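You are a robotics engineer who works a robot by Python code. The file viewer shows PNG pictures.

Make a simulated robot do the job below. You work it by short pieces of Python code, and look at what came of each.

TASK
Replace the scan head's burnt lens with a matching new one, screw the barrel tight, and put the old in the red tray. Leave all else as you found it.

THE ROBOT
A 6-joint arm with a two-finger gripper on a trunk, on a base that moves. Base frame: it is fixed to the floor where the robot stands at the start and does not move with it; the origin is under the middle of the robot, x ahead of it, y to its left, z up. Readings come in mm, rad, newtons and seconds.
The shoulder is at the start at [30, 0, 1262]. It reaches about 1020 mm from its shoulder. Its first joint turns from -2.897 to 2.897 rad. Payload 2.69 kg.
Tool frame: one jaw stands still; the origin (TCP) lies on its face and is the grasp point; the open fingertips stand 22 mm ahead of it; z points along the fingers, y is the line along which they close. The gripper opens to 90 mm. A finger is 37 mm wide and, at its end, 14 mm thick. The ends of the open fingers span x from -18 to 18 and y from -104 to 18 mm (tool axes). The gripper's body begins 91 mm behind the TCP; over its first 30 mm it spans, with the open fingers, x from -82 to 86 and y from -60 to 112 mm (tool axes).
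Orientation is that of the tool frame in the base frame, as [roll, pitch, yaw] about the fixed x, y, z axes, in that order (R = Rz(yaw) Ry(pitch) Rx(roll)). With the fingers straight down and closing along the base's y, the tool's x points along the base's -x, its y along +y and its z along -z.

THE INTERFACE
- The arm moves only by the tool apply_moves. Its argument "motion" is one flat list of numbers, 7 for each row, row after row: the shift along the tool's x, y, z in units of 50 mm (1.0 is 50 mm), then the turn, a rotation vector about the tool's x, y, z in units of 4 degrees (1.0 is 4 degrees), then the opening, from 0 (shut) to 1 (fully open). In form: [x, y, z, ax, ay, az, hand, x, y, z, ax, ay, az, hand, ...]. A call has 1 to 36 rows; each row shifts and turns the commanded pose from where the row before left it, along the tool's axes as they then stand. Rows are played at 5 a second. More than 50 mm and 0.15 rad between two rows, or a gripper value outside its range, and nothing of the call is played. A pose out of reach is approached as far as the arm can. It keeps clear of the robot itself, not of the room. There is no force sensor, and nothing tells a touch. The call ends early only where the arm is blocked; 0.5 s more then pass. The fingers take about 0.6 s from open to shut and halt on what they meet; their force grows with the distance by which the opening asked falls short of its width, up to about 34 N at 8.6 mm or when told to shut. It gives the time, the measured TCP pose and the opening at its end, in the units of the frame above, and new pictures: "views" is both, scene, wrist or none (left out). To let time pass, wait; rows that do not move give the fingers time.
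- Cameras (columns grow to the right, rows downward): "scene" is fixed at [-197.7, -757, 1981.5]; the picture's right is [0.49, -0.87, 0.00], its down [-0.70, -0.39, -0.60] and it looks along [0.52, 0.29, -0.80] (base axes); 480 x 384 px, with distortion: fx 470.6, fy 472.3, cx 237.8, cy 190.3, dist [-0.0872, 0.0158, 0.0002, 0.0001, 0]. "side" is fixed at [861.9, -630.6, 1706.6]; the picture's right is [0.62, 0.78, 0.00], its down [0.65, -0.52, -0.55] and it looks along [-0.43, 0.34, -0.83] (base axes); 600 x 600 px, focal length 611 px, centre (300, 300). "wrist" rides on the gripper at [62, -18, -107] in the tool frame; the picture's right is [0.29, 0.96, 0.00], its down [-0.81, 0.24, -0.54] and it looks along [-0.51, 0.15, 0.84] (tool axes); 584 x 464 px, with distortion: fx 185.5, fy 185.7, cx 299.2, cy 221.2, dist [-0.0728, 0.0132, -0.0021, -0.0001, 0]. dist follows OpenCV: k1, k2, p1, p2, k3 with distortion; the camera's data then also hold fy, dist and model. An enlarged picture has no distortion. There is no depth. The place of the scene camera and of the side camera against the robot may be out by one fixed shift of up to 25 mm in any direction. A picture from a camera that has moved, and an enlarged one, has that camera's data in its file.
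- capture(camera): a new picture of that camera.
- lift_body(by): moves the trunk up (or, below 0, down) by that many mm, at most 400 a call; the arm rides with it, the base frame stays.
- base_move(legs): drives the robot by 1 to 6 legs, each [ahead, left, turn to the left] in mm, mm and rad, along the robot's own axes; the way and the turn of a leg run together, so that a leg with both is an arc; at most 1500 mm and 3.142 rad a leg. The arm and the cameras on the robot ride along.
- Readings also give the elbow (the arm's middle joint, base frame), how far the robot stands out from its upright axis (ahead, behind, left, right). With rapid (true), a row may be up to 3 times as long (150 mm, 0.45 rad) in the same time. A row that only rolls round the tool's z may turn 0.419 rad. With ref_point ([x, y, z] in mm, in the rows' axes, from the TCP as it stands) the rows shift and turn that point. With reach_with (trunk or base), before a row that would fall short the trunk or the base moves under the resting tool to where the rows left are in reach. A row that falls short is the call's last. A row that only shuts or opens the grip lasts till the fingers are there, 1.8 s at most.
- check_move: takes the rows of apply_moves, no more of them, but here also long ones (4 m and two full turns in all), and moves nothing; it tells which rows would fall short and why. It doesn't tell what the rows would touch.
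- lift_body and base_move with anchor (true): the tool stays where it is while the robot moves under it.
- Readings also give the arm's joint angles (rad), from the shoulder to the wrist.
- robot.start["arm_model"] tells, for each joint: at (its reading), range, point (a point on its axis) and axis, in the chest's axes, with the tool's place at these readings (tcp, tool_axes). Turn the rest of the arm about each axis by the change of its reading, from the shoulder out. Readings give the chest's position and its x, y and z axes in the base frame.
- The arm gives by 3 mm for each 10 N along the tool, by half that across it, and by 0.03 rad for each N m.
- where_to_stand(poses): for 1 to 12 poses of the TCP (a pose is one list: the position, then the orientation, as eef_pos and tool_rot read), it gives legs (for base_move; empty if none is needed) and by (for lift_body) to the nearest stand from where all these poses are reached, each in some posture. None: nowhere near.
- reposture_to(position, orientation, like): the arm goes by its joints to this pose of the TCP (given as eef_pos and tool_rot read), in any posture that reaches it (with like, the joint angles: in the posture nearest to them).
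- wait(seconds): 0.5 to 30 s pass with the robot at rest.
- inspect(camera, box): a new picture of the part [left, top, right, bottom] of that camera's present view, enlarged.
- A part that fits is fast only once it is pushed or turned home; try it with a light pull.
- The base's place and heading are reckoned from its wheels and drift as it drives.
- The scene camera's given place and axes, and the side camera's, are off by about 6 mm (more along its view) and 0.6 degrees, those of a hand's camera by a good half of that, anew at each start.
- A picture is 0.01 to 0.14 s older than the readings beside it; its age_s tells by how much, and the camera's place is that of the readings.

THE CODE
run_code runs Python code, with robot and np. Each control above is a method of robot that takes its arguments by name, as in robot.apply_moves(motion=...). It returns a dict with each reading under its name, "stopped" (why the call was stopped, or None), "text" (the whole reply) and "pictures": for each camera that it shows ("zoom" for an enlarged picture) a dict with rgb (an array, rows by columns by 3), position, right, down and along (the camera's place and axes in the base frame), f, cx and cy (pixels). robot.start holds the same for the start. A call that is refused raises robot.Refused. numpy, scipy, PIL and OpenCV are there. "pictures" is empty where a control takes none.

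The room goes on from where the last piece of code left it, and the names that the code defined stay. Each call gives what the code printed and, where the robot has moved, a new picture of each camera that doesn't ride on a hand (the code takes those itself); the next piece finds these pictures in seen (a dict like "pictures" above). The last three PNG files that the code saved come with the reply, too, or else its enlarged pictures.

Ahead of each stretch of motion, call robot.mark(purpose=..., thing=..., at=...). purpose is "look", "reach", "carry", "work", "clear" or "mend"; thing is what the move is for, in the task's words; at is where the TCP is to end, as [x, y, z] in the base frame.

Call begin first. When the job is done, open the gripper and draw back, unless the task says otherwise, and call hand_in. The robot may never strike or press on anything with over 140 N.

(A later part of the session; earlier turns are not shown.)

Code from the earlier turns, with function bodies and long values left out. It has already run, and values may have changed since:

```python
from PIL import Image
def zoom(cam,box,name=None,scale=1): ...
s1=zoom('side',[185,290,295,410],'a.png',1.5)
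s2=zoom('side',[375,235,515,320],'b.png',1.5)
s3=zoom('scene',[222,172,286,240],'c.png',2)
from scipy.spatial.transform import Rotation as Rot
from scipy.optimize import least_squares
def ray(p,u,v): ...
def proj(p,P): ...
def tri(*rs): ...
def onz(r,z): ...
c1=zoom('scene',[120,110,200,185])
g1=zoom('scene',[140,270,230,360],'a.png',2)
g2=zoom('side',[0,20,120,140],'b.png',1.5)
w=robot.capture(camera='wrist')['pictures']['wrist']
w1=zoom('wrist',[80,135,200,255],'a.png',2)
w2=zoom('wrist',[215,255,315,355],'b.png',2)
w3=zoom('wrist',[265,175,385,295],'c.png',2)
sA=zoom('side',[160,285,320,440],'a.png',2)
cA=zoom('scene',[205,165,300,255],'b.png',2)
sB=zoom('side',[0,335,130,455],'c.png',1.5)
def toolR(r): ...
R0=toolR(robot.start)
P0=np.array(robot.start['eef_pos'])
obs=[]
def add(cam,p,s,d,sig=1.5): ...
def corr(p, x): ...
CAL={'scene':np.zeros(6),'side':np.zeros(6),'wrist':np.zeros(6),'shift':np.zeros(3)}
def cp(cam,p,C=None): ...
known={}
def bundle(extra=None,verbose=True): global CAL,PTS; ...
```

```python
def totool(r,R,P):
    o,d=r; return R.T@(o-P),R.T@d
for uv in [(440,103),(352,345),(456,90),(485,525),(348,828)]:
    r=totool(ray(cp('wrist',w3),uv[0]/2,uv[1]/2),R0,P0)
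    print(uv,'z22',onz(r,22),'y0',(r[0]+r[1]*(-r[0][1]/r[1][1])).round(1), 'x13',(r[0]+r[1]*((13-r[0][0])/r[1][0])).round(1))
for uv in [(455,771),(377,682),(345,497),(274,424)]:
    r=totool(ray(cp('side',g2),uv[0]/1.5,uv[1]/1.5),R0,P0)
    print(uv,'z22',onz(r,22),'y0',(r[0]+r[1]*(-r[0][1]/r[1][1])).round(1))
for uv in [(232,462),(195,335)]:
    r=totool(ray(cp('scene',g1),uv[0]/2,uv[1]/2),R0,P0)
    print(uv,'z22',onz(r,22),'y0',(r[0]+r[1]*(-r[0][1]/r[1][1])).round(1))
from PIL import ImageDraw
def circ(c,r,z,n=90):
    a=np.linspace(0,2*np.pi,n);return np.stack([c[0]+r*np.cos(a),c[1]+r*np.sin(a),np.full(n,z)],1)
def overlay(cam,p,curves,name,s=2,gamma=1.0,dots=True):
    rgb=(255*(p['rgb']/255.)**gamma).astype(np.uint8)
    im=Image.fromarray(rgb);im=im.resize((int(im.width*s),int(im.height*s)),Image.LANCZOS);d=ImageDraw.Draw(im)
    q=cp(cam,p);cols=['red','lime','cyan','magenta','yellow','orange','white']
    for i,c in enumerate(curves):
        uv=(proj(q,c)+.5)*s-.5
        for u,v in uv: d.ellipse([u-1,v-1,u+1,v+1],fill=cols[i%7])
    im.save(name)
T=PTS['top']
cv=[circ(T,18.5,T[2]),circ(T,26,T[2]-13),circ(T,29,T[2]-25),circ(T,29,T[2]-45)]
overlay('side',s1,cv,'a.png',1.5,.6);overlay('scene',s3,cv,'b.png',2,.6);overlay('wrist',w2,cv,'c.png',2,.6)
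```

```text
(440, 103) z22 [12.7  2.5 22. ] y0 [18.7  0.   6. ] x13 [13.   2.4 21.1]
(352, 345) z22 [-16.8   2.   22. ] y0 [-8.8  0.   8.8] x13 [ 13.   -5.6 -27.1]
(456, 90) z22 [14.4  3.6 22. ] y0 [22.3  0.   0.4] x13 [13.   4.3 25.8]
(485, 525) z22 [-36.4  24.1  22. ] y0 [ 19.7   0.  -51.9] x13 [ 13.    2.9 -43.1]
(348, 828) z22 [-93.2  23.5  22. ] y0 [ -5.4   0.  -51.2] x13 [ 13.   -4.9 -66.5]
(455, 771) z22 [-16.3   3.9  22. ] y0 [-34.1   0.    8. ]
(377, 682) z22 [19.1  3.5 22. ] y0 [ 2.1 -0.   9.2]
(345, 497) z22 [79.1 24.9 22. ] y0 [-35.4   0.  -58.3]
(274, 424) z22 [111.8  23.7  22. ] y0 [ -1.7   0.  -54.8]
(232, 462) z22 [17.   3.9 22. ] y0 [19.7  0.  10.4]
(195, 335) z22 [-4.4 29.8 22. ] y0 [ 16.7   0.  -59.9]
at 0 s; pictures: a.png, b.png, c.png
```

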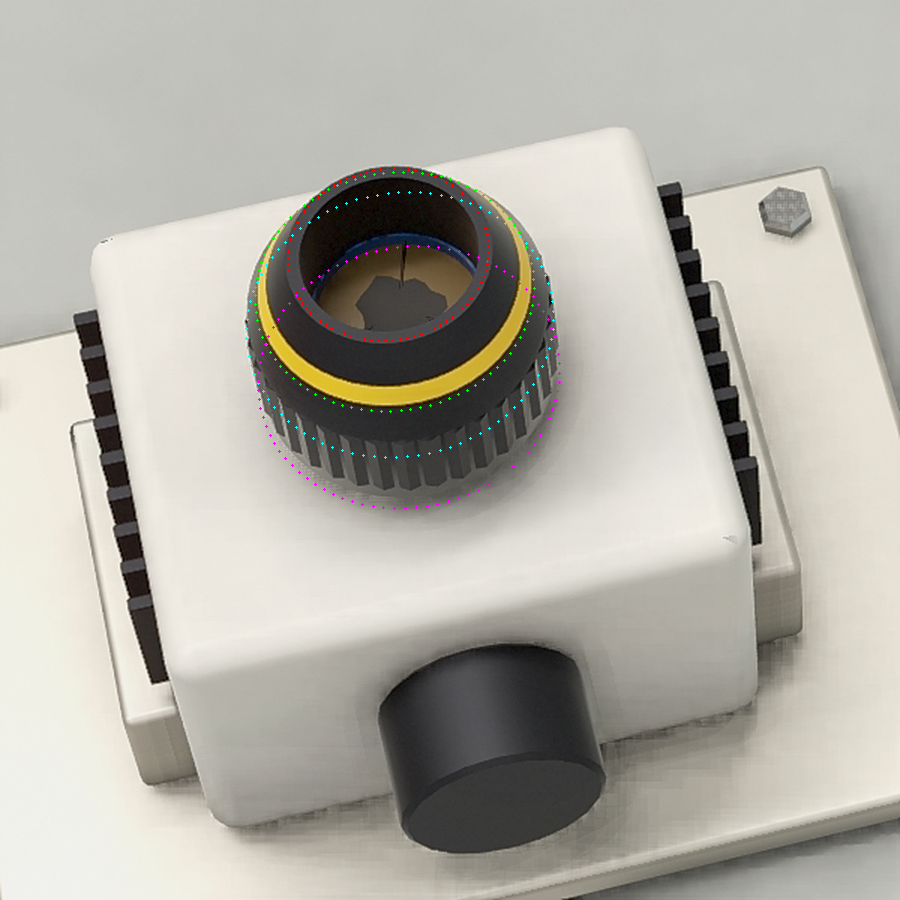

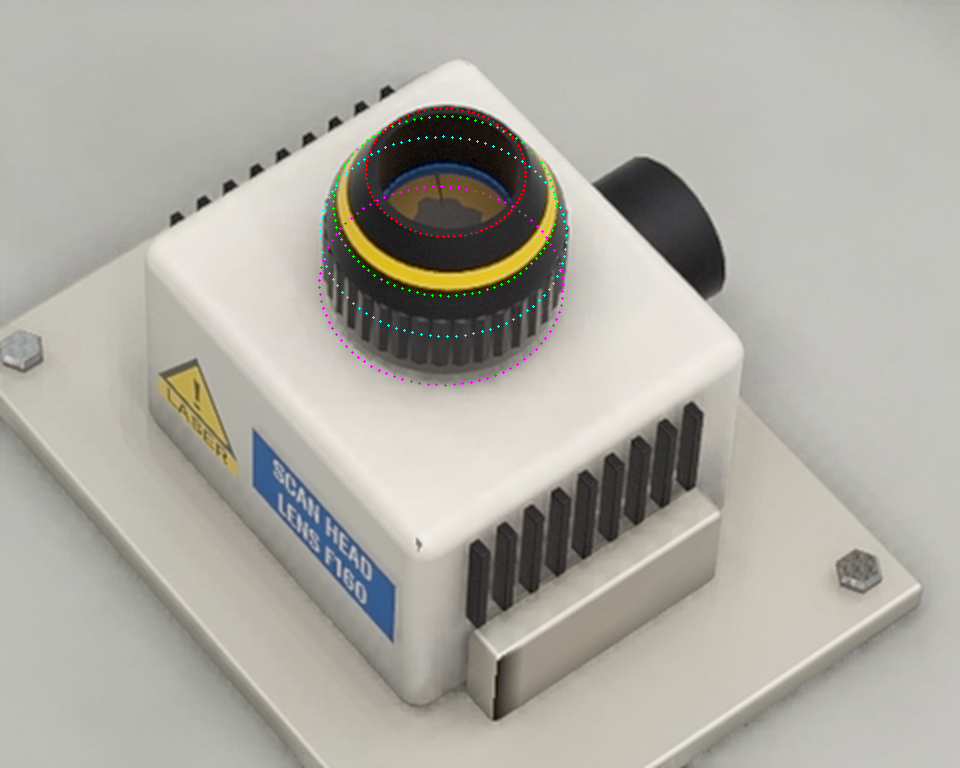

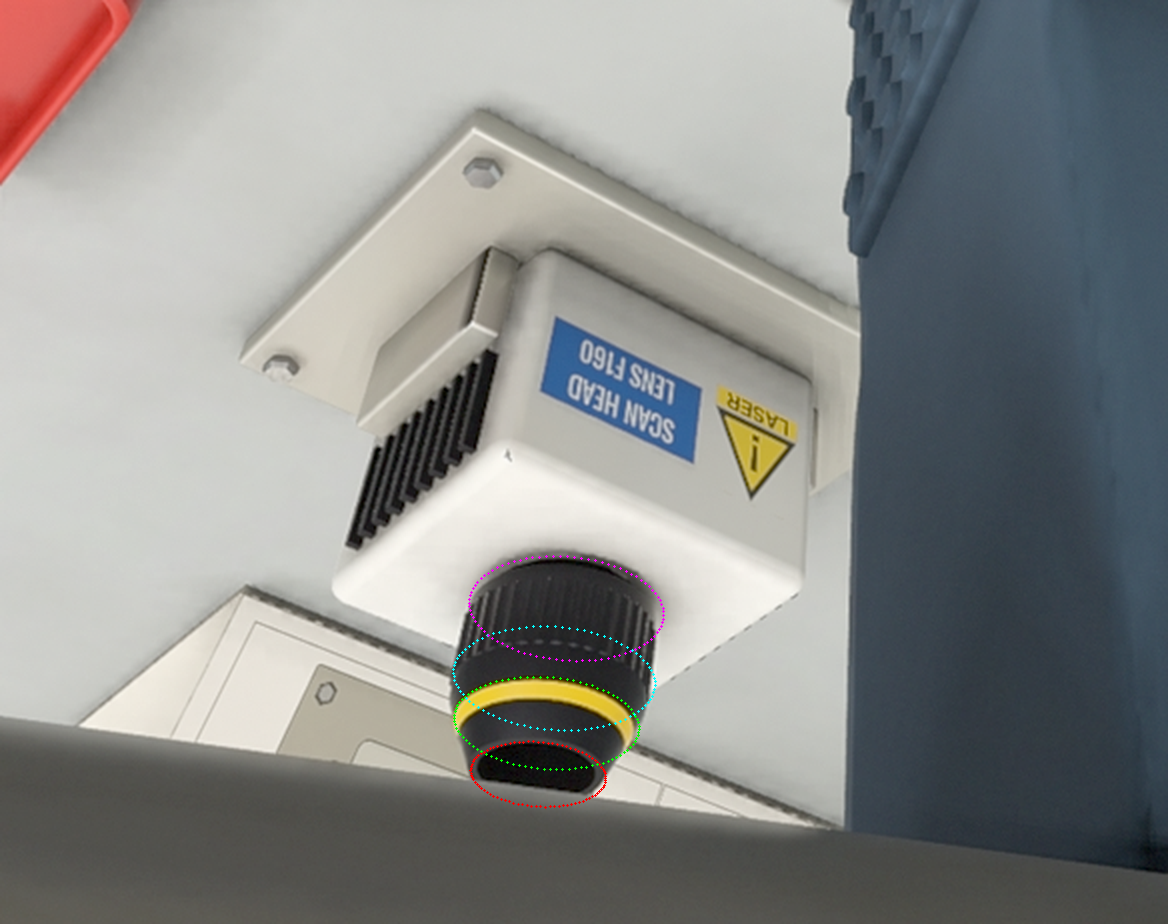

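```python
D=np.diag([-1.,1,-1])
def RH(h): return Rot.from_euler('z',h).as_matrix()@D
CMD={'P':P0.copy(),'h':0.0,'g':1.0}
def tcp_for(c,h,r): return np.array(c,float)+RH(h)@np.array([0,r,0])
def rows_from(poses,start=None):
    s=start or CMD
    P,h=s['P'].copy(),s['h'];rows=[]
    for Pn,hn,g in poses:
        d=RH(h).T@(np.array(Pn)-P)
        rows+=[*(d/50),0,0,-np.degrees(hn-h)/4,float(np.clip(g,0,1))]
        P,h=np.array(Pn,float),hn
    return [float(x) for x in rows]
def ease(n,a=0.25):
    t=(np.arange(n)+.5)/n;v=np.minimum(1,np.minimum(t,1-t)/a);s=np.cumsum(v);return s/s[-1]
LOG=[]
def show(r):
    R=toolR(r);h=np.arctan2(-R[0,1],R[1,1]);dh=(h-CMD['h']+np.pi)%(2*np.pi)-np.pi
    print('t',r['clock'],'stopped',r['stopped'],'pos',r['eef_pos'],'err',(np.array(r['eef_pos'])-CMD['P']).round(1),'h',round(CMD['h'],3),'dh',round(dh,4),'tilt',R[:2,2].round(4),'gap',r['finger_gap'],'q',r['joint angles'])
def play(poses,views=None,**kw):
    global LAST
    if views: kw['views']=views
    r=robot.apply_moves(motion=rows_from(poses),**kw)
    CMD['P'],CMD['h'],CMD['g']=np.array(poses[-1][0],float),poses[-1][1],poses[-1][2]
    LAST=r;LOG.append((dict(CMD),{k:v for k,v in r.items() if k!='pictures'}));show(r);return r
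def steps(poses):
    m=np.array(rows_from(poses)).reshape(-1,7);return len(m),(np.linalg.norm(m[:,:3],axis=1)*50).max().round(1),np.radians(np.abs(m[:,5])*4).max().round(3)
# card corners
for nm,a,b in (('card top right',(366,97),(251,505)),('card top left',(269,22),(660,420))):
    if nm=='card top right': print(nm,tri(ray(cp('scene',robot.start['pictures']['scene']),*a),ray(cp('side',robot.start['pictures']['side']),*b)),tri(ray(cp('scene',robot.start['pictures']['scene']),*a),ray(cp('side',robot.start['pictures']['side']),265,600)))
sc=cp('scene',robot.start['pictures']['scene'])
print('card foot',onz(ray(sc,310,184),849),onz(ray(sc,229,102),849))
print('red tray',[onz(ray(sc,*uv),875) for uv in ((310,254),(352,297),(317,326),(276,277))])
print('table edge',onz(ray(sc,87,107),849),onz(ray(sc,300,380),849))
h0=-3.62
Pn=tcp_for([472,-433,1040],h0,36.5)
S=ease(32,.2)
poses=[(P0+(Pn-P0)*s,h0*s,1-(1-75/90)*s) for s in S]
print(Pn,steps(poses))
print(robot.check_move(motion=rows_from(poses))['text'])
```

```text
card top right (array([ 737.1, -594.4, 1168.6]), [18.2, 18.2]) (array([ 795.5, -605.9, 1116.6]), [2.7, 2.7])
card foot [ 657.2 -537.3  849. ] [ 843.  -150.6  849. ]
red tray [array([ 426.6, -637.2,  875. ]), array([ 367. , -779.6,  875. ]), array([ 256., -733.,  875.]), array([ 323.5, -588.5,  875. ])]
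table edge [585.  264.6 849. ] [ 128.8 -750.8  849. ]
[ 455.19664411 -465.40211769 1040.        ] (32, np.float64(16.3), np.float64(0.141))
every row is in reach
at 0 s; pictures: scene, side
```

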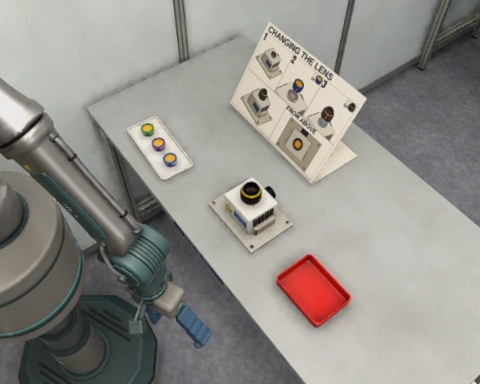

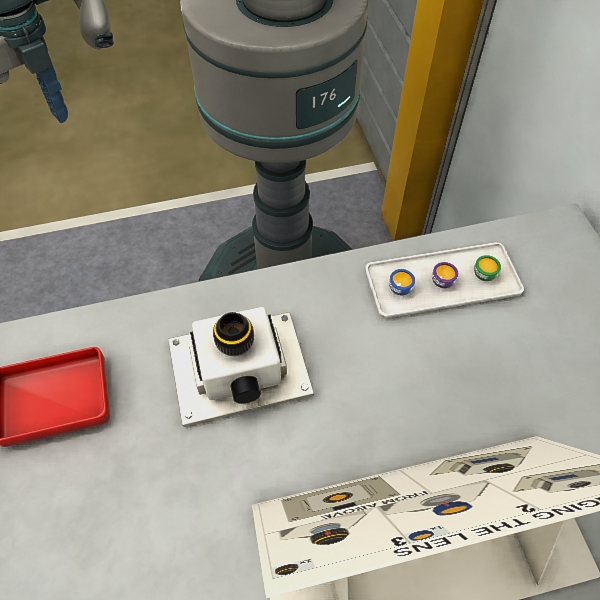

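```python
robot.mark(purpose='reach',thing='barrel',at=[float(x) for x in Pn])
r=play(poses,views='wrist')
wh=r['pictures']['wrist'];Image.fromarray(wh['rgb']).resize((1168,928),Image.LANCZOS).save('a.png')
print(r['text'])
```

```text
t 7.5 stopped None pos [455.6, -464.3, 1040.3] err [0.4 1.1 0.3] h -3.62 dh 0.0074 tilt [-0.0047  0.0017] gap 75.4 q [0.829, 0.826, 0.0, 1.499, -0.002, 0.817, 2.784]
clock: 7.5
eef_pos: [455.6, -464.3, 1040.3]
tool_rot: [3.141, 0.005, -0.471]
finger_gap: 75.4
joint angles: [0.829, 0.826, 0.0, 1.499, -0.002, 0.817, 2.784]
elbow: [251.1, -240.5, 1509.0]
joints allow a turn about the tool's z of: [0.175, -5.76]
trunk travel left (down, up): [-331.0, 209.0]
robot x, y, heading: [-0.7, -1.5, -0.003]
stands out: [541.0, 270.0, 270.0, 567.0]
chest position: [3.1, -2.3, 1262.3]
chest axes: [[1.0, 0.0, -0.0026], [0.0, 1.0, 0.0024], [0.0026, -0.0024, 1.0]]
at 8 s; pictures: scene, side, a.png
```

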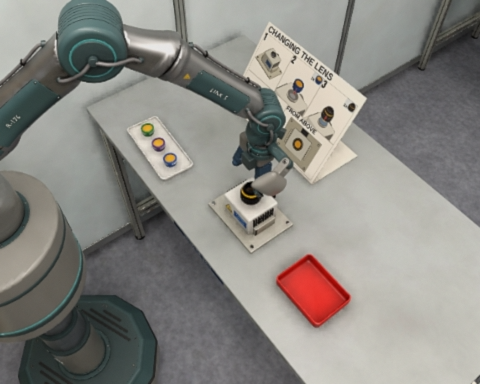

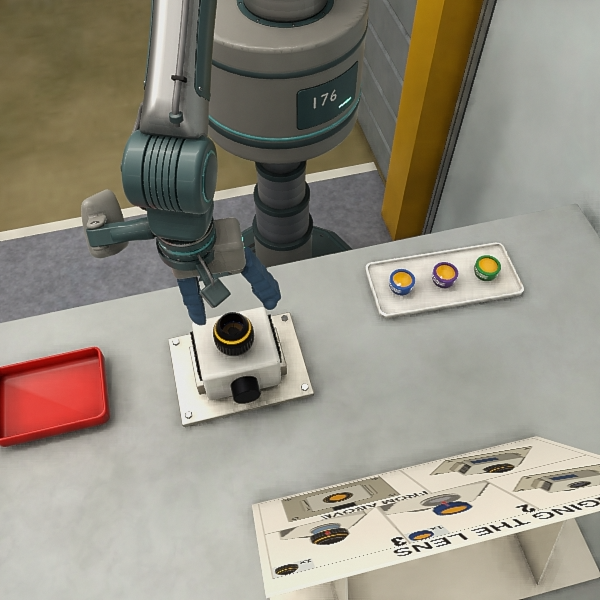

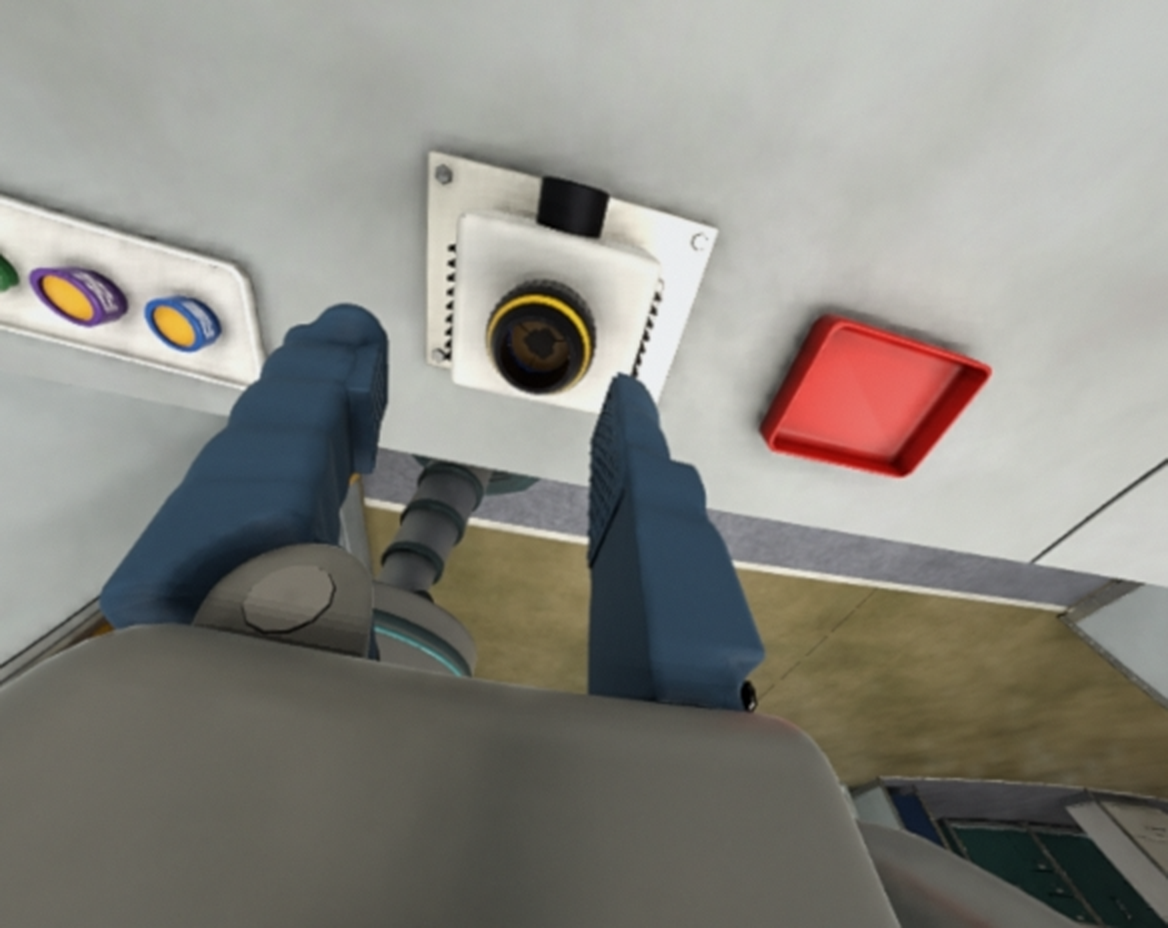

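```python
RA=toolR(LAST);PA=np.array(LAST['eef_pos'])
wA=zoom('wrist',[205,65,370,215],'a.png',2)
sC=zoom('side',[165,230,295,360],'b.png',2)
wB=zoom('wrist',[0,110,130,200],'c.png',2)
```

```text
at 8 s; pictures: a.png, b.png, c.png
```

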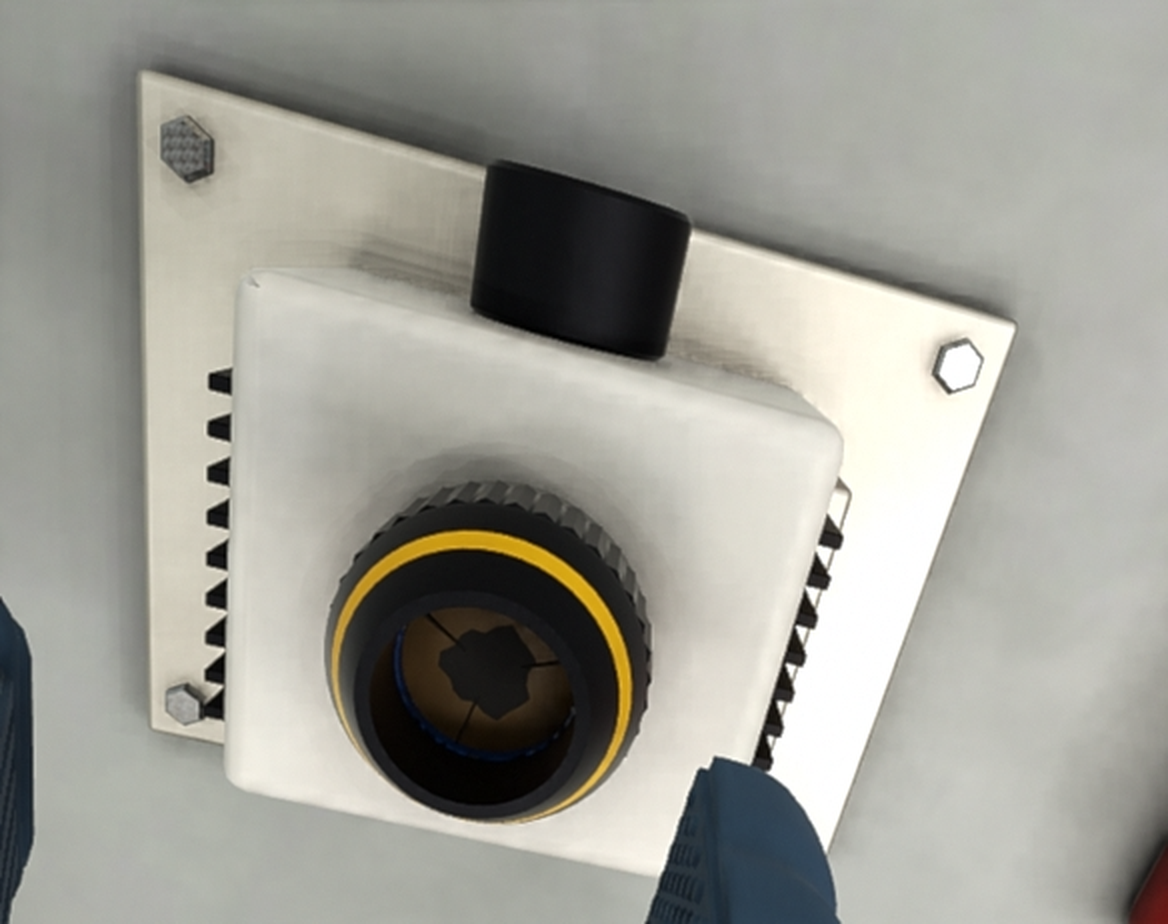

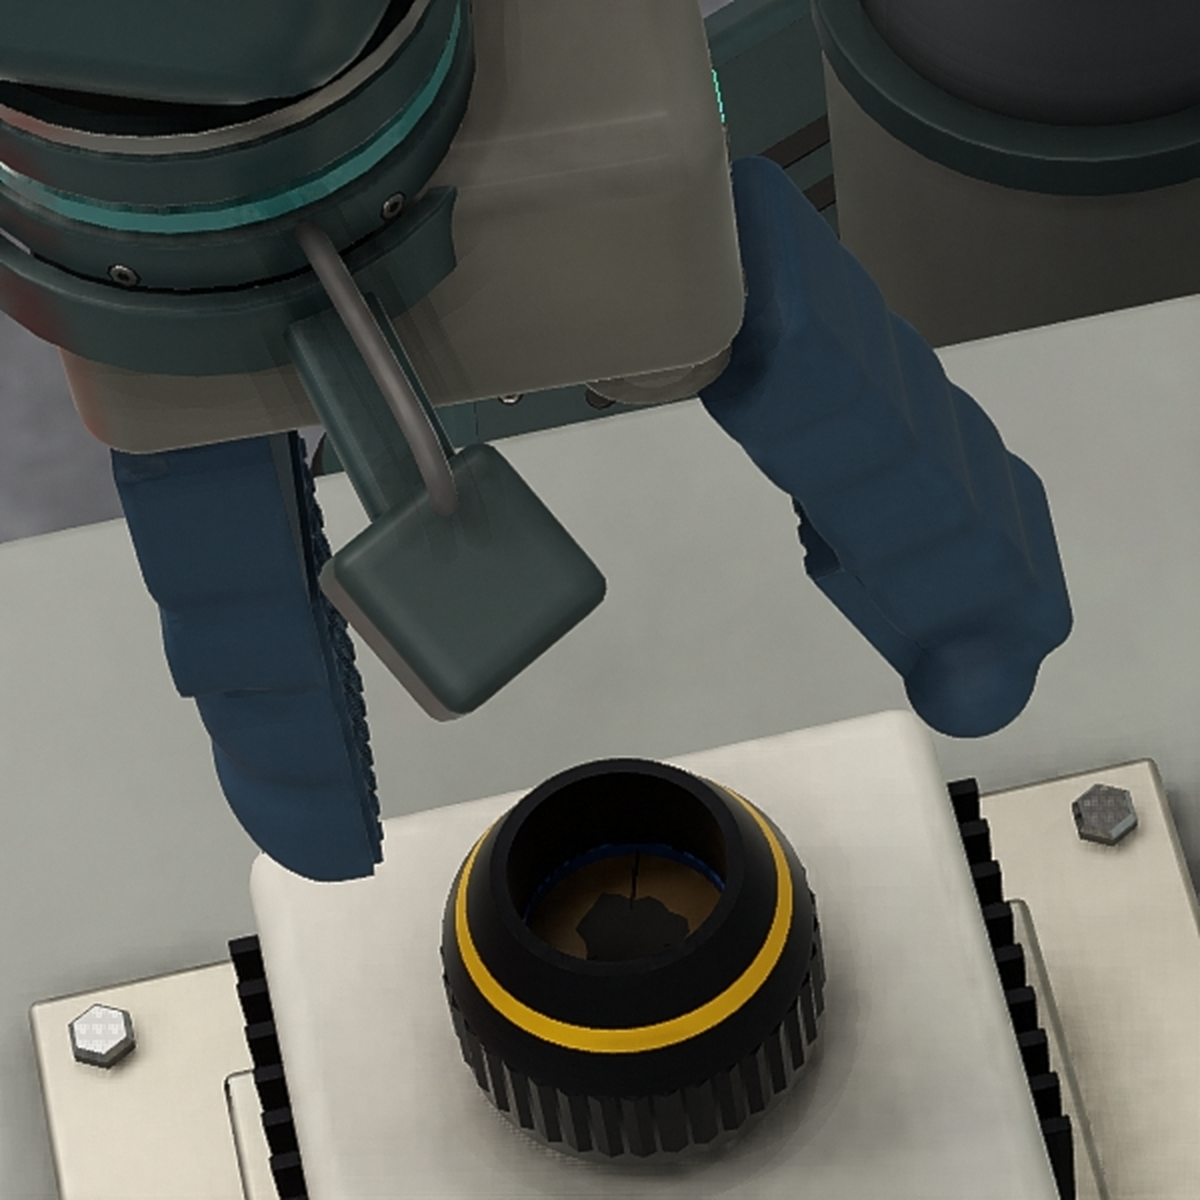

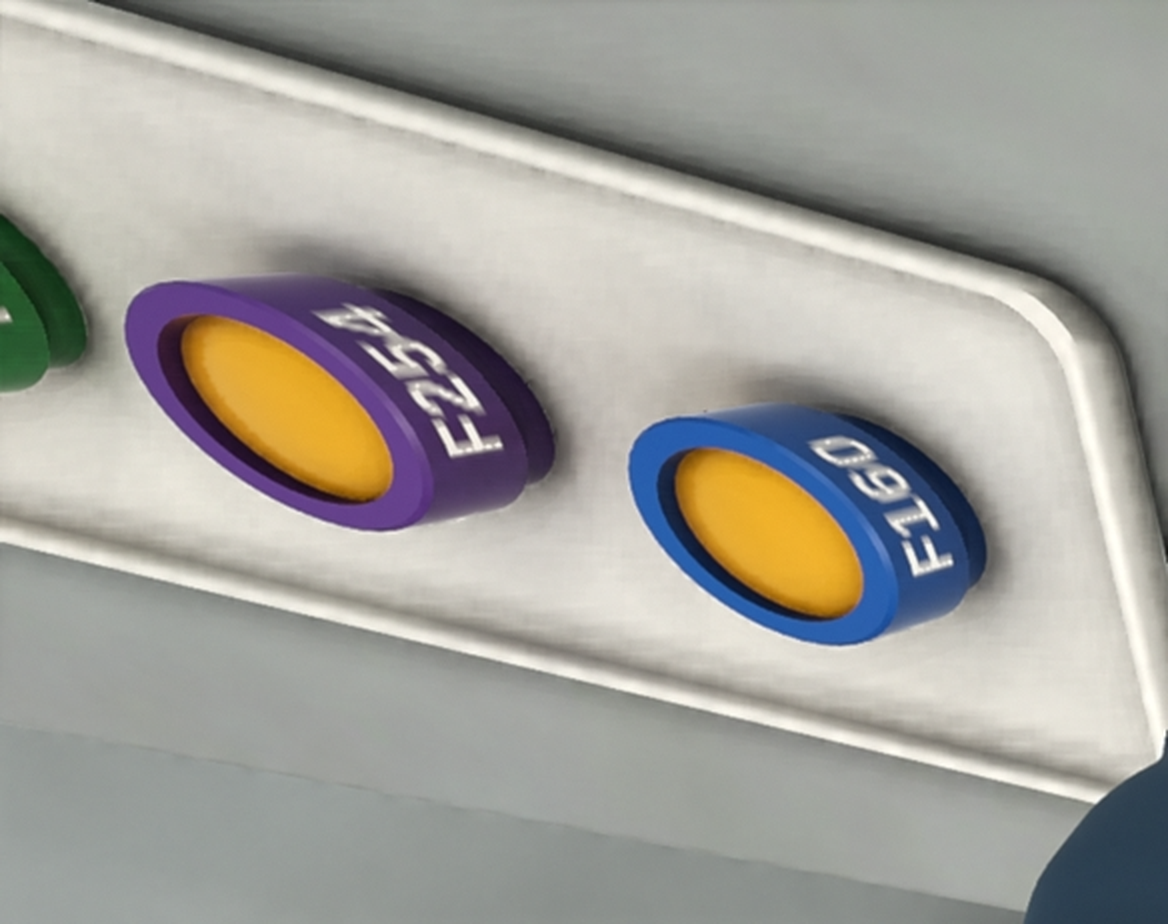

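```python
obs[:]=[o for o in obs if not (o[0]=='wrist' and o[4]=='clampN')]
add('wrist',wA,2,{'B4':(186,151),'B3':(957,367),'B1':(182,706),'top':(473,705),'pF':(1015,325),'pL':(152,727),'mk2':(253,283),'clampF':(850,490)},1.5)
add('side',sA,2,{'mk2':(881,596)})
add('wrist',wB,2,{'blue':(760,531),'purple':(274,406)},2.5)
tobs=[]
def addt(cam,p,s,R,P,d,sig=1.5):
    for n,(u,v) in d.items(): tobs.append((cam,p,(u+.5)/s-.5,(v+.5)/s-.5,n,sig,R,P))
addt('side',sC,2,RA,PA,{'tip+':(374,876)},2)
addt('side',g2,1.5,R0,P0,{'tip+':(379,684),'tip-':(455,771)},2.5)
addt('scene',g1,2,R0,P0,{'tip+':(232,462)},2)
addt('wrist',w3,2,R0,P0,{'tip+':(443,103)},2)
addt('wrist',w3,2,R0,P0,{'tip-':(354,345)},4)
TP={'tip+':np.array([15,2,22.]),'tip-':np.array([-15,2,22.])}
def pk(p): return tuple(np.round(p['position'],1))+tuple(np.round(p['along'],3))
WP={}
def cp(cam,p,C=None,W=None):
    C=C or CAL; W=WP if W is None else W
    x=C[cam]
    if cam=='wrist' and pk(p) in W: x=x+W[pk(p)]
    q=corr(p,x)
    if cam!='wrist': q['position']=q['position']+C['shift']
    return q
def bundle(extra=None,verbose=True):
    global CAL,PTS,TP,WP
    names=sorted({o[4] for o in obs});tn=sorted(TP);wk=sorted({pk(o[1]) for o in obs if o[0]=='wrist'})
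    X0=[]
    for n in names:
        rs=[ray(cp(o[0],o[1]),o[2],o[3]) for o in obs if o[4]==n]
        X0.append(tri(*rs)[0] if len(rs)>1 else onz(rs[0],876))
    x0=np.concatenate([CAL['scene'],CAL['side'],CAL['wrist'],CAL['shift'],np.ravel(X0),np.ravel([TP[n] for n in tn]),np.zeros(6*len(wk))])
    k1=21+3*len(names);k2=k1+3*len(tn)
    def un(x):
        C={'scene':x[:6],'side':x[6:12],'wrist':x[12:18],'shift':x[18:21]}
        return C,{n:x[21+3*i:24+3*i] for i,n in enumerate(names)},{n:x[k1+3*i:k1+3+3*i] for i,n in enumerate(tn)},{n:x[k2+6*i:k2+6+6*i] for i,n in enumerate(wk)}
    def res(x):
        C,P,T,W=un(x);r=[];cache={}
        for cam,p,u,v,n,s in obs:
            if id(p) not in cache: cache[id(p)]=cp(cam,p,C,W)
            r+=list((proj(cache[id(p)],P[n])[0]-[u,v])/s)
        for cam,p,u,v,n,s,R,Pt in tobs:
            r+=list((proj(cp(cam,p,C,{}),Pt+R@T[n])[0]-[u,v])/s)
        for c,k in (('scene',1),('side',1),('wrist',.6)):
            r+=list(C[c][:3]/(np.array([4,4,7])*k))+list(C[c][3:]/(0.007*k))
        r+=list(C['shift']/12)
        for w in W.values(): r+=list(w[:3]/.4)+list(w[3:]/.002)
        for grp in (('B1','B2','B3','B4'),('blue','purple','green')):
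            zs=[P[b][2] for b in grp];r+=list((np.array(zs)-np.mean(zs))/0.2)
        a,b=T['tip+'],T['tip-']
        r+=[(a[0]+b[0])/.3,(a[1]-b[1])/.2,(a[2]-b[2])/.2,(a[1]-1.2)/1,(a[2]-21)/1.5]
        if extra: r+=list(extra(C,P))
        return np.array(r)
    s=least_squares(res,x0,x_scale='jac',loss='soft_l1',f_scale=2,max_nfev=40)
    CAL,PTS,TP,WP=un(s.x)
    if verbose:
        print('cost',s.cost)
        for k,v in CAL.items(): print(k,v.round(4).tolist())
        cov=np.linalg.inv(s.jac.T@s.jac);sd=np.sqrt(np.diag(cov))
        for i,n in enumerate(names): print(n,PTS[n].round(1),sd[21+3*i:24+3*i].round(1))
        print({k:v.round(1).tolist() for k,v in TP.items()});print([v.round(4).tolist() for v in WP.values()])
        rr=res(s.x)
        print([(o[0],o[4],rr[2*i:2*i+2].round(1).tolist()) for i,o in enumerate(obs+tobs) if np.hypot(*rr[2*i:2*i+2])>1.8])
bundle()
print('bolt centre',np.mean([PTS[b] for b in ('B1','B2','B3','B4')],0))
```

```text
cost 11.892032401055754
scene [2.406, 0.4818, 10.1126, -0.0054, 0.0026, -0.0002]
side [-0.2694, -2.5867, -1.4403, -0.001, 0.0033, -0.0043]
wrist [-0.1522, -1.3517, -6.7699, 0.0021, -0.0004, 0.0002]
shift [5.6382, -4.656, -6.4248]
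B1 [ 447.6 -328.7  864.8] [1.2 1.  2. ]
B2 [ 376.9 -490.1  864.8] [1.1 0.7 2. ]
B3 [ 492.1 -540.6  864.8] [1.3 0.9 2. ]
B4 [ 562.4 -379.5  864.8] [1.5 1.1 2. ]
blue [ 515.8 -134.9  879.4] [1.5 1.9 2.3]
clampF [ 474.3 -509.7  890.3] [1.2 0.8 2. ]
clampN [ 411.7 -482.9  888.8] [1.1 0.8 2. ]
green [ 5.837e+02 -8.000e-01  8.794e+02] [1.9 2.6 2.3]
mk [ 405.8 -463.3  933.7] [1.1 0.7 1.9]
mk2 [ 533.7 -406.5  933.3] [1.3 1.  2.7]
pF [ 497.8 -555.4  859.4] [1.3 1.  2.1]
pL [ 441.2 -313.9  858.1] [1.2 1.1 2.2]
pN [ 362.1 -495.8  858.5] [1.1 0.7 1.9]
purple [550.  -67.8 879.4] [1.7 2.2 2.3]
top [ 469.8 -435.1  982.8] [1.1 0.7 2. ]
{'tip+': [16.0, 1.6, 21.2], 'tip-': [-16.0, 1.7, 21.3]}
[[-0.0425, 0.0557, -0.0102, -0.0001, -0.0006, 0.0007], [0.1004, 0.1152, 0.0332, -0.0002, 0.0007, -0.0005]]
[]
bolt centre [ 469.75514955 -434.75238303  864.80926296]
at 8 s; pictures: none, as the robot has not moved
```

```python
wF=zoom('wrist',[80,135,200,255],'a.png',2)
wG=zoom('wrist',[40,200,220,340],'b.png',2)
cF=zoom('scene',[215,130,295,210],'c.png',2)
def tt(cam,p,s,uv,R,P): return totool(ray(cp(cam,p),uv[0]/s,uv[1]/s),R,P)
print('ball75',tri(tt('side',sC,2,(970,672),RA,PA),tt('wrist',wh,2,(352,340),RA,PA)))
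print('ball90',tri(tt('scene',g1,2,(592,627),R0,P0),tt('wrist',w,2,(285,340),R0,P0)))
print('hinge',tri(tt('side',sC,2,(660,365),RA,PA),tt('wrist',wh,2,(288,598),RA,PA)))
print('padcorner75',tri(tt('side',sC,2,(812,575),RA,PA),tt('wrist',wh,2,(372,410),RA,PA)))
```

```text
ball75 (array([ 10.2, -85.9,   2.3]), [0.8, 0.8])
ball90 (array([ 12.8, -98.6,  -8.6]), [2.4, 2.4])
hinge (array([ 12.6, -48.1, -83.7]), [0.4, 0.4])
padcorner75 (array([  7.3, -65.1, -26.1]), [2.0, 2.0])
at 8 s; pictures: a.png, b.png, c.png
```

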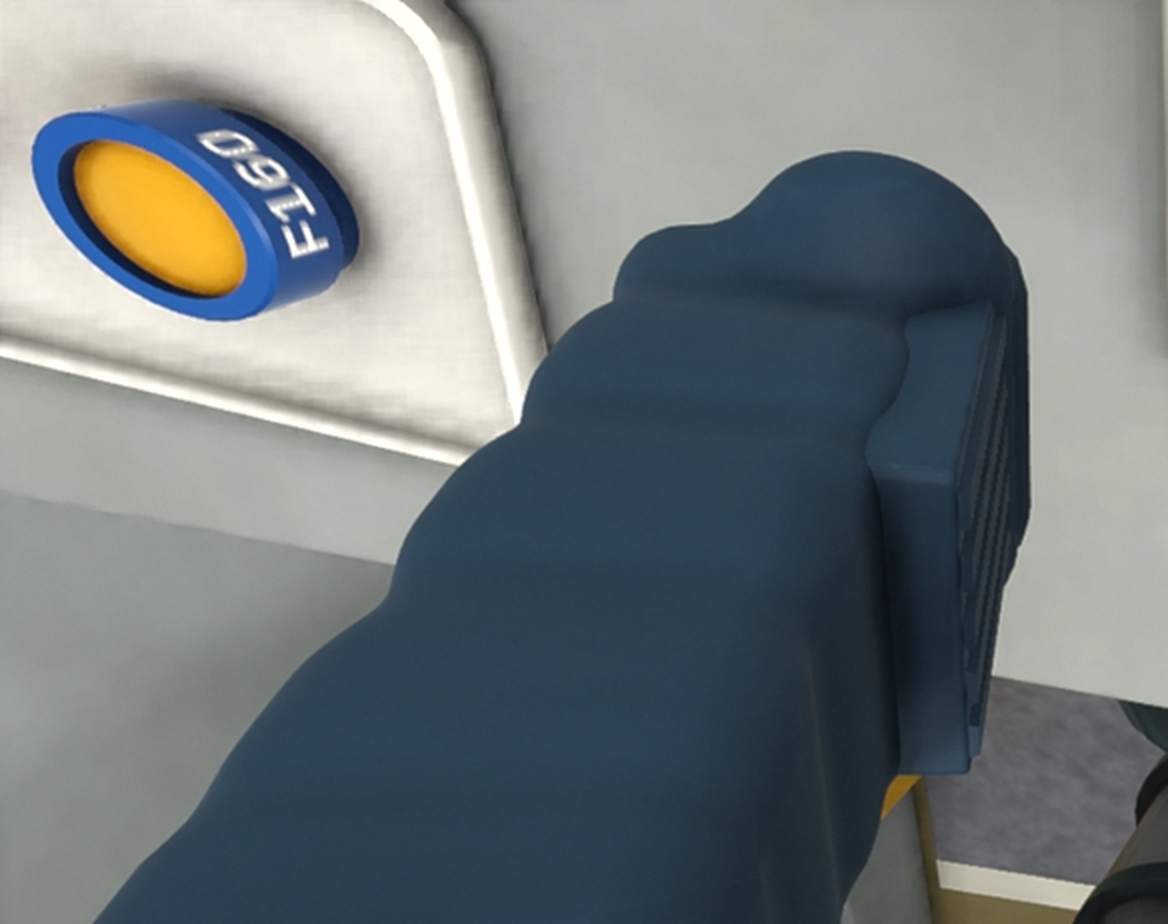

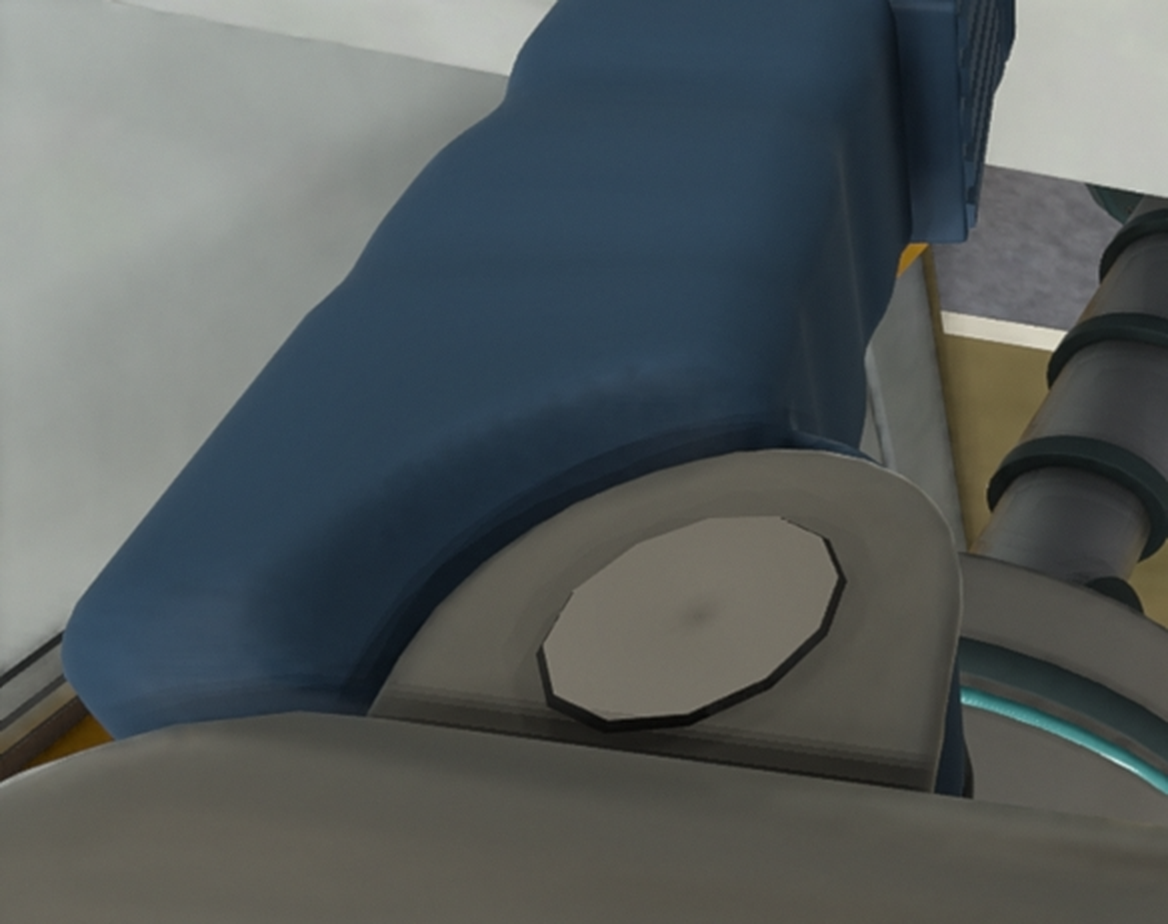

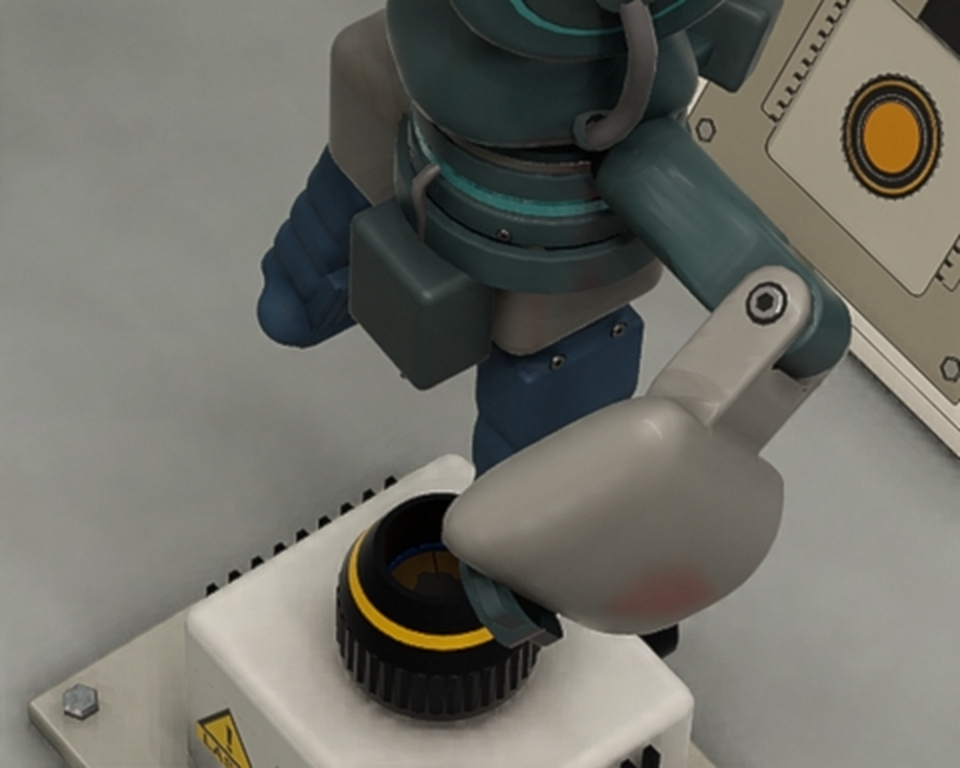

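```python
AX=np.array([469.8,-434.9]);ZT=982.8
cv=[circ(AX,19,ZT),circ(AX,25.3,ZT-12),circ(AX,28,ZT-20),circ(AX,28.5,ZT-24),circ(AX,28,ZT-41)]
overlay('wrist',wA,cv,'a.png',2,.55);overlay('side',sC,cv,'b.png',2,.55);overlay('wrist',w2,cv,'c.png',2,.55)
```

```text
at 8 s; pictures: a.png, b.png, c.png
```

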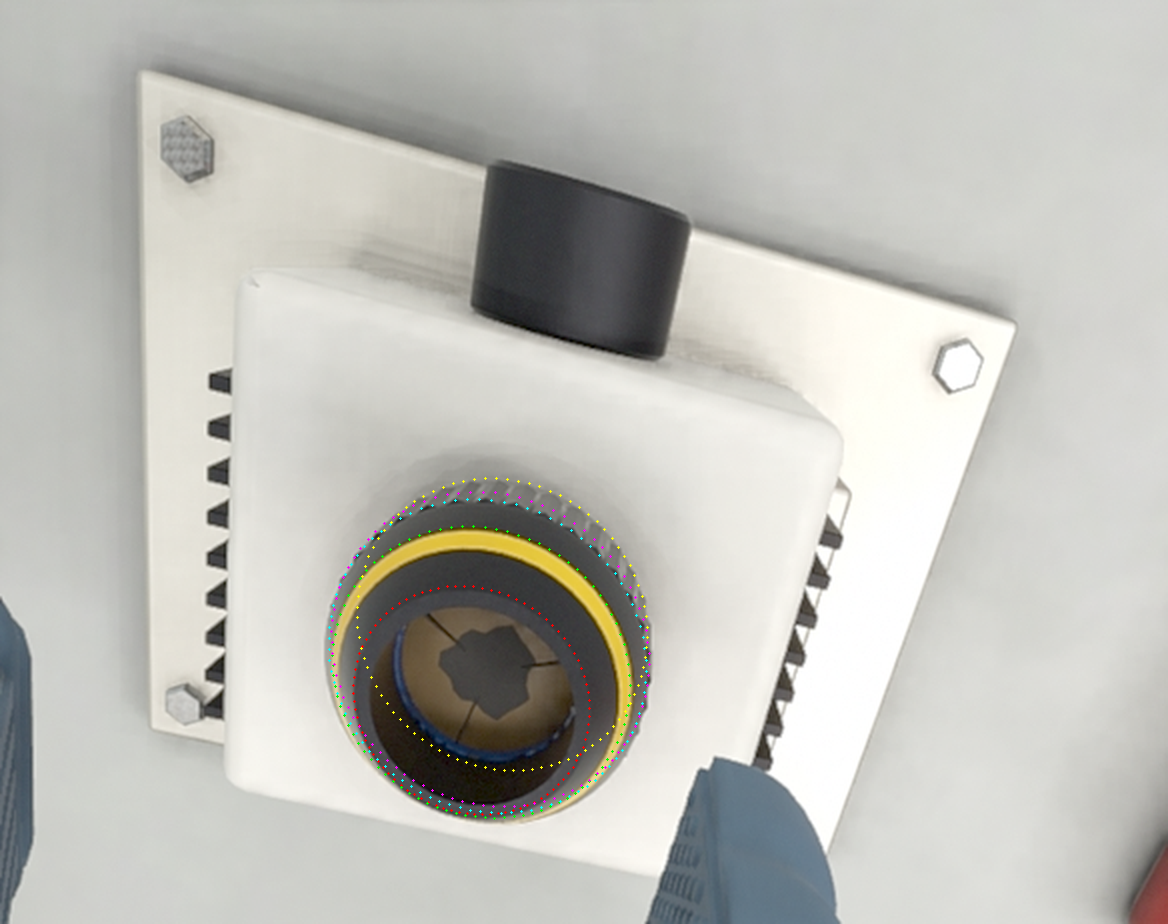

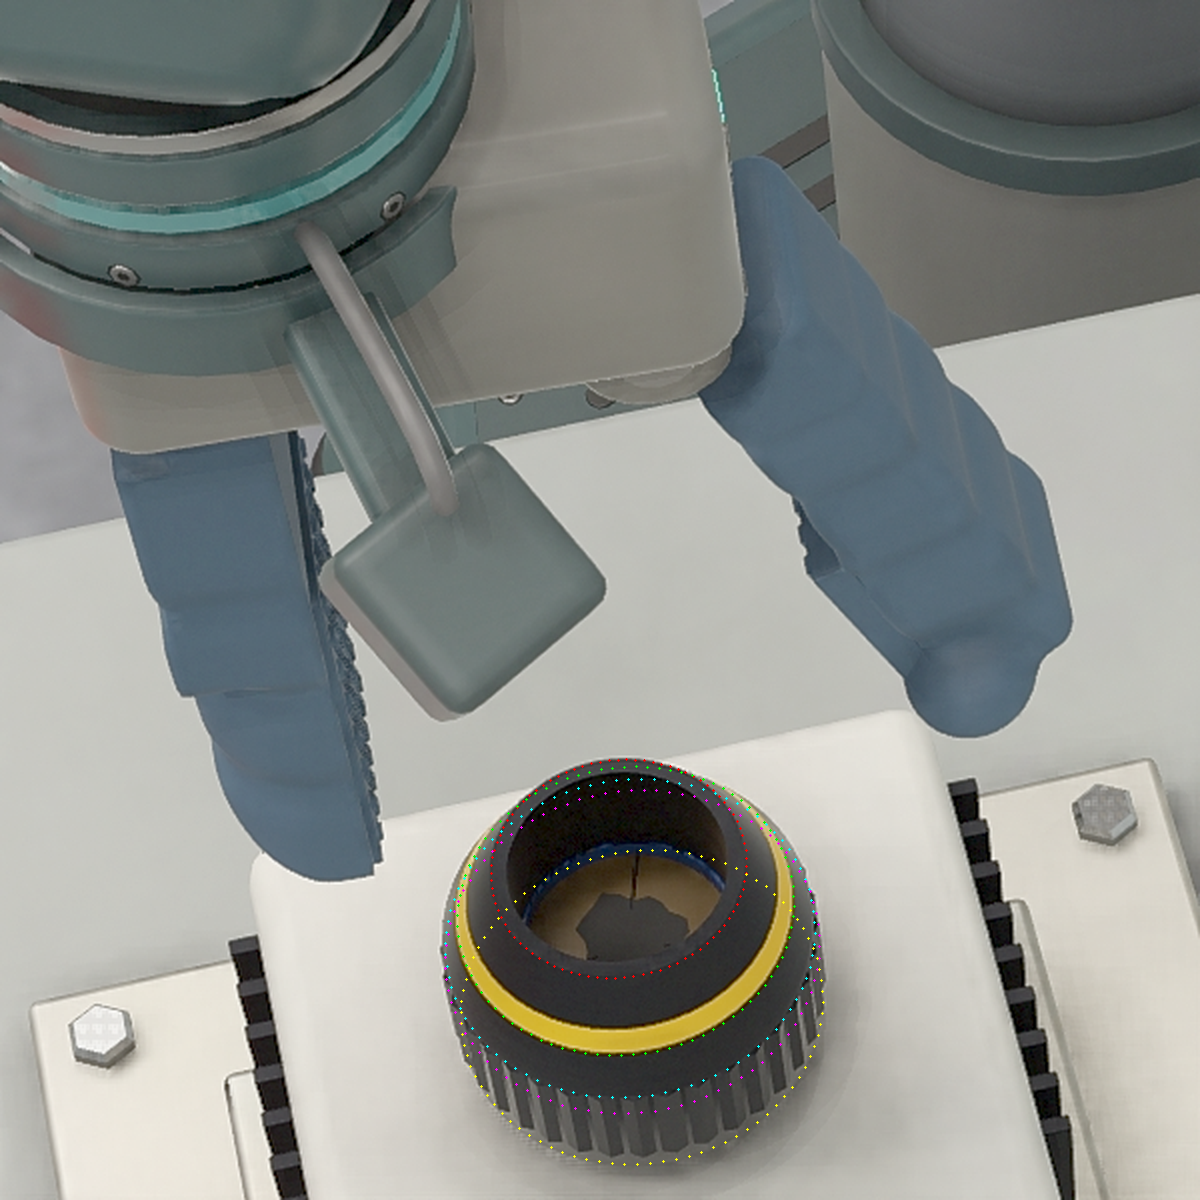

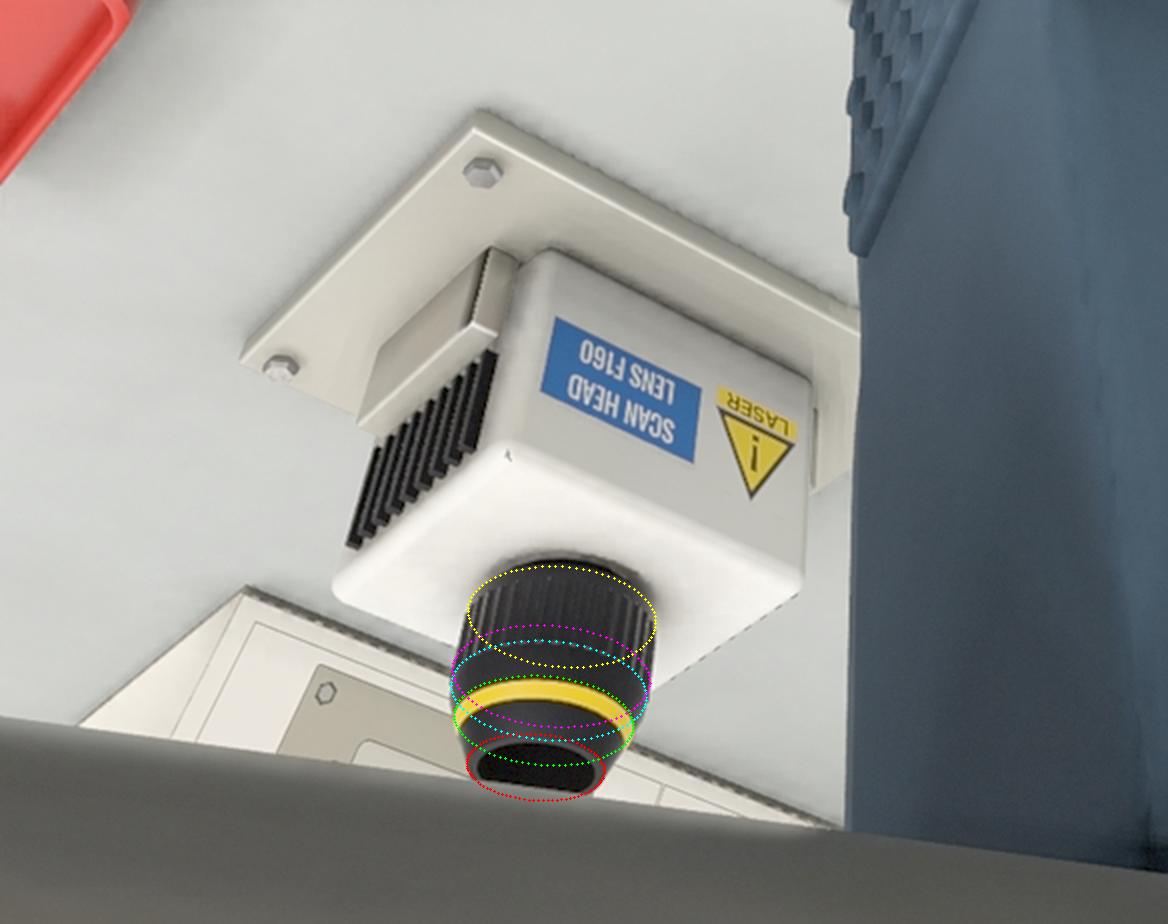

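```python
ERR=np.array([0.4,0.9,0.3])
def cur_c(r): return CMD['P']-RH(CMD['h'])@np.array([0,r,0])
RB=27.8
tgt=tcp_for([*AX,962],h0,RB)-ERR
mid=tcp_for([*AX,962],h0,RB+4.5)-ERR
Ps=CMD['P'].copy();poses=[]
S=ease(8,.35)
for i,s in enumerate(S):
    p=Ps+(mid-Ps)*s
    sx=min(1,s*1.8);p[:2]=Ps[:2]+(mid-Ps)[:2]*sx
    poses.append((p,h0,75/90))
poses+=[(mid+(tgt-mid)*.6,h0,70/90),(tgt,h0,64/90)]
print(steps(poses))
robot.mark(purpose='reach',thing='barrel',at=[float(x) for x in tgt])
r=play(poses+[(tgt,h0,0)],views='wrist')
wC=zoom('wrist',[170,120,370,320],'a.png',2)
sD=zoom('side',[175,270,295,390],'b.png',1.5)
```

```text
(10, np.float64(15.0), np.float64(0.0))
t 10.5 stopped None pos [455.2, -459.4, 963.3] err [-1.4  1.1  1.6] h -3.62 dh 0.0004 tilt [-0.0056 -0.    ] gap 55.5 q [0.822, 0.949, 0.0, 1.499, -0.007, 0.693, 2.803]
at 11 s; pictures: scene, side, a.png, b.png
```

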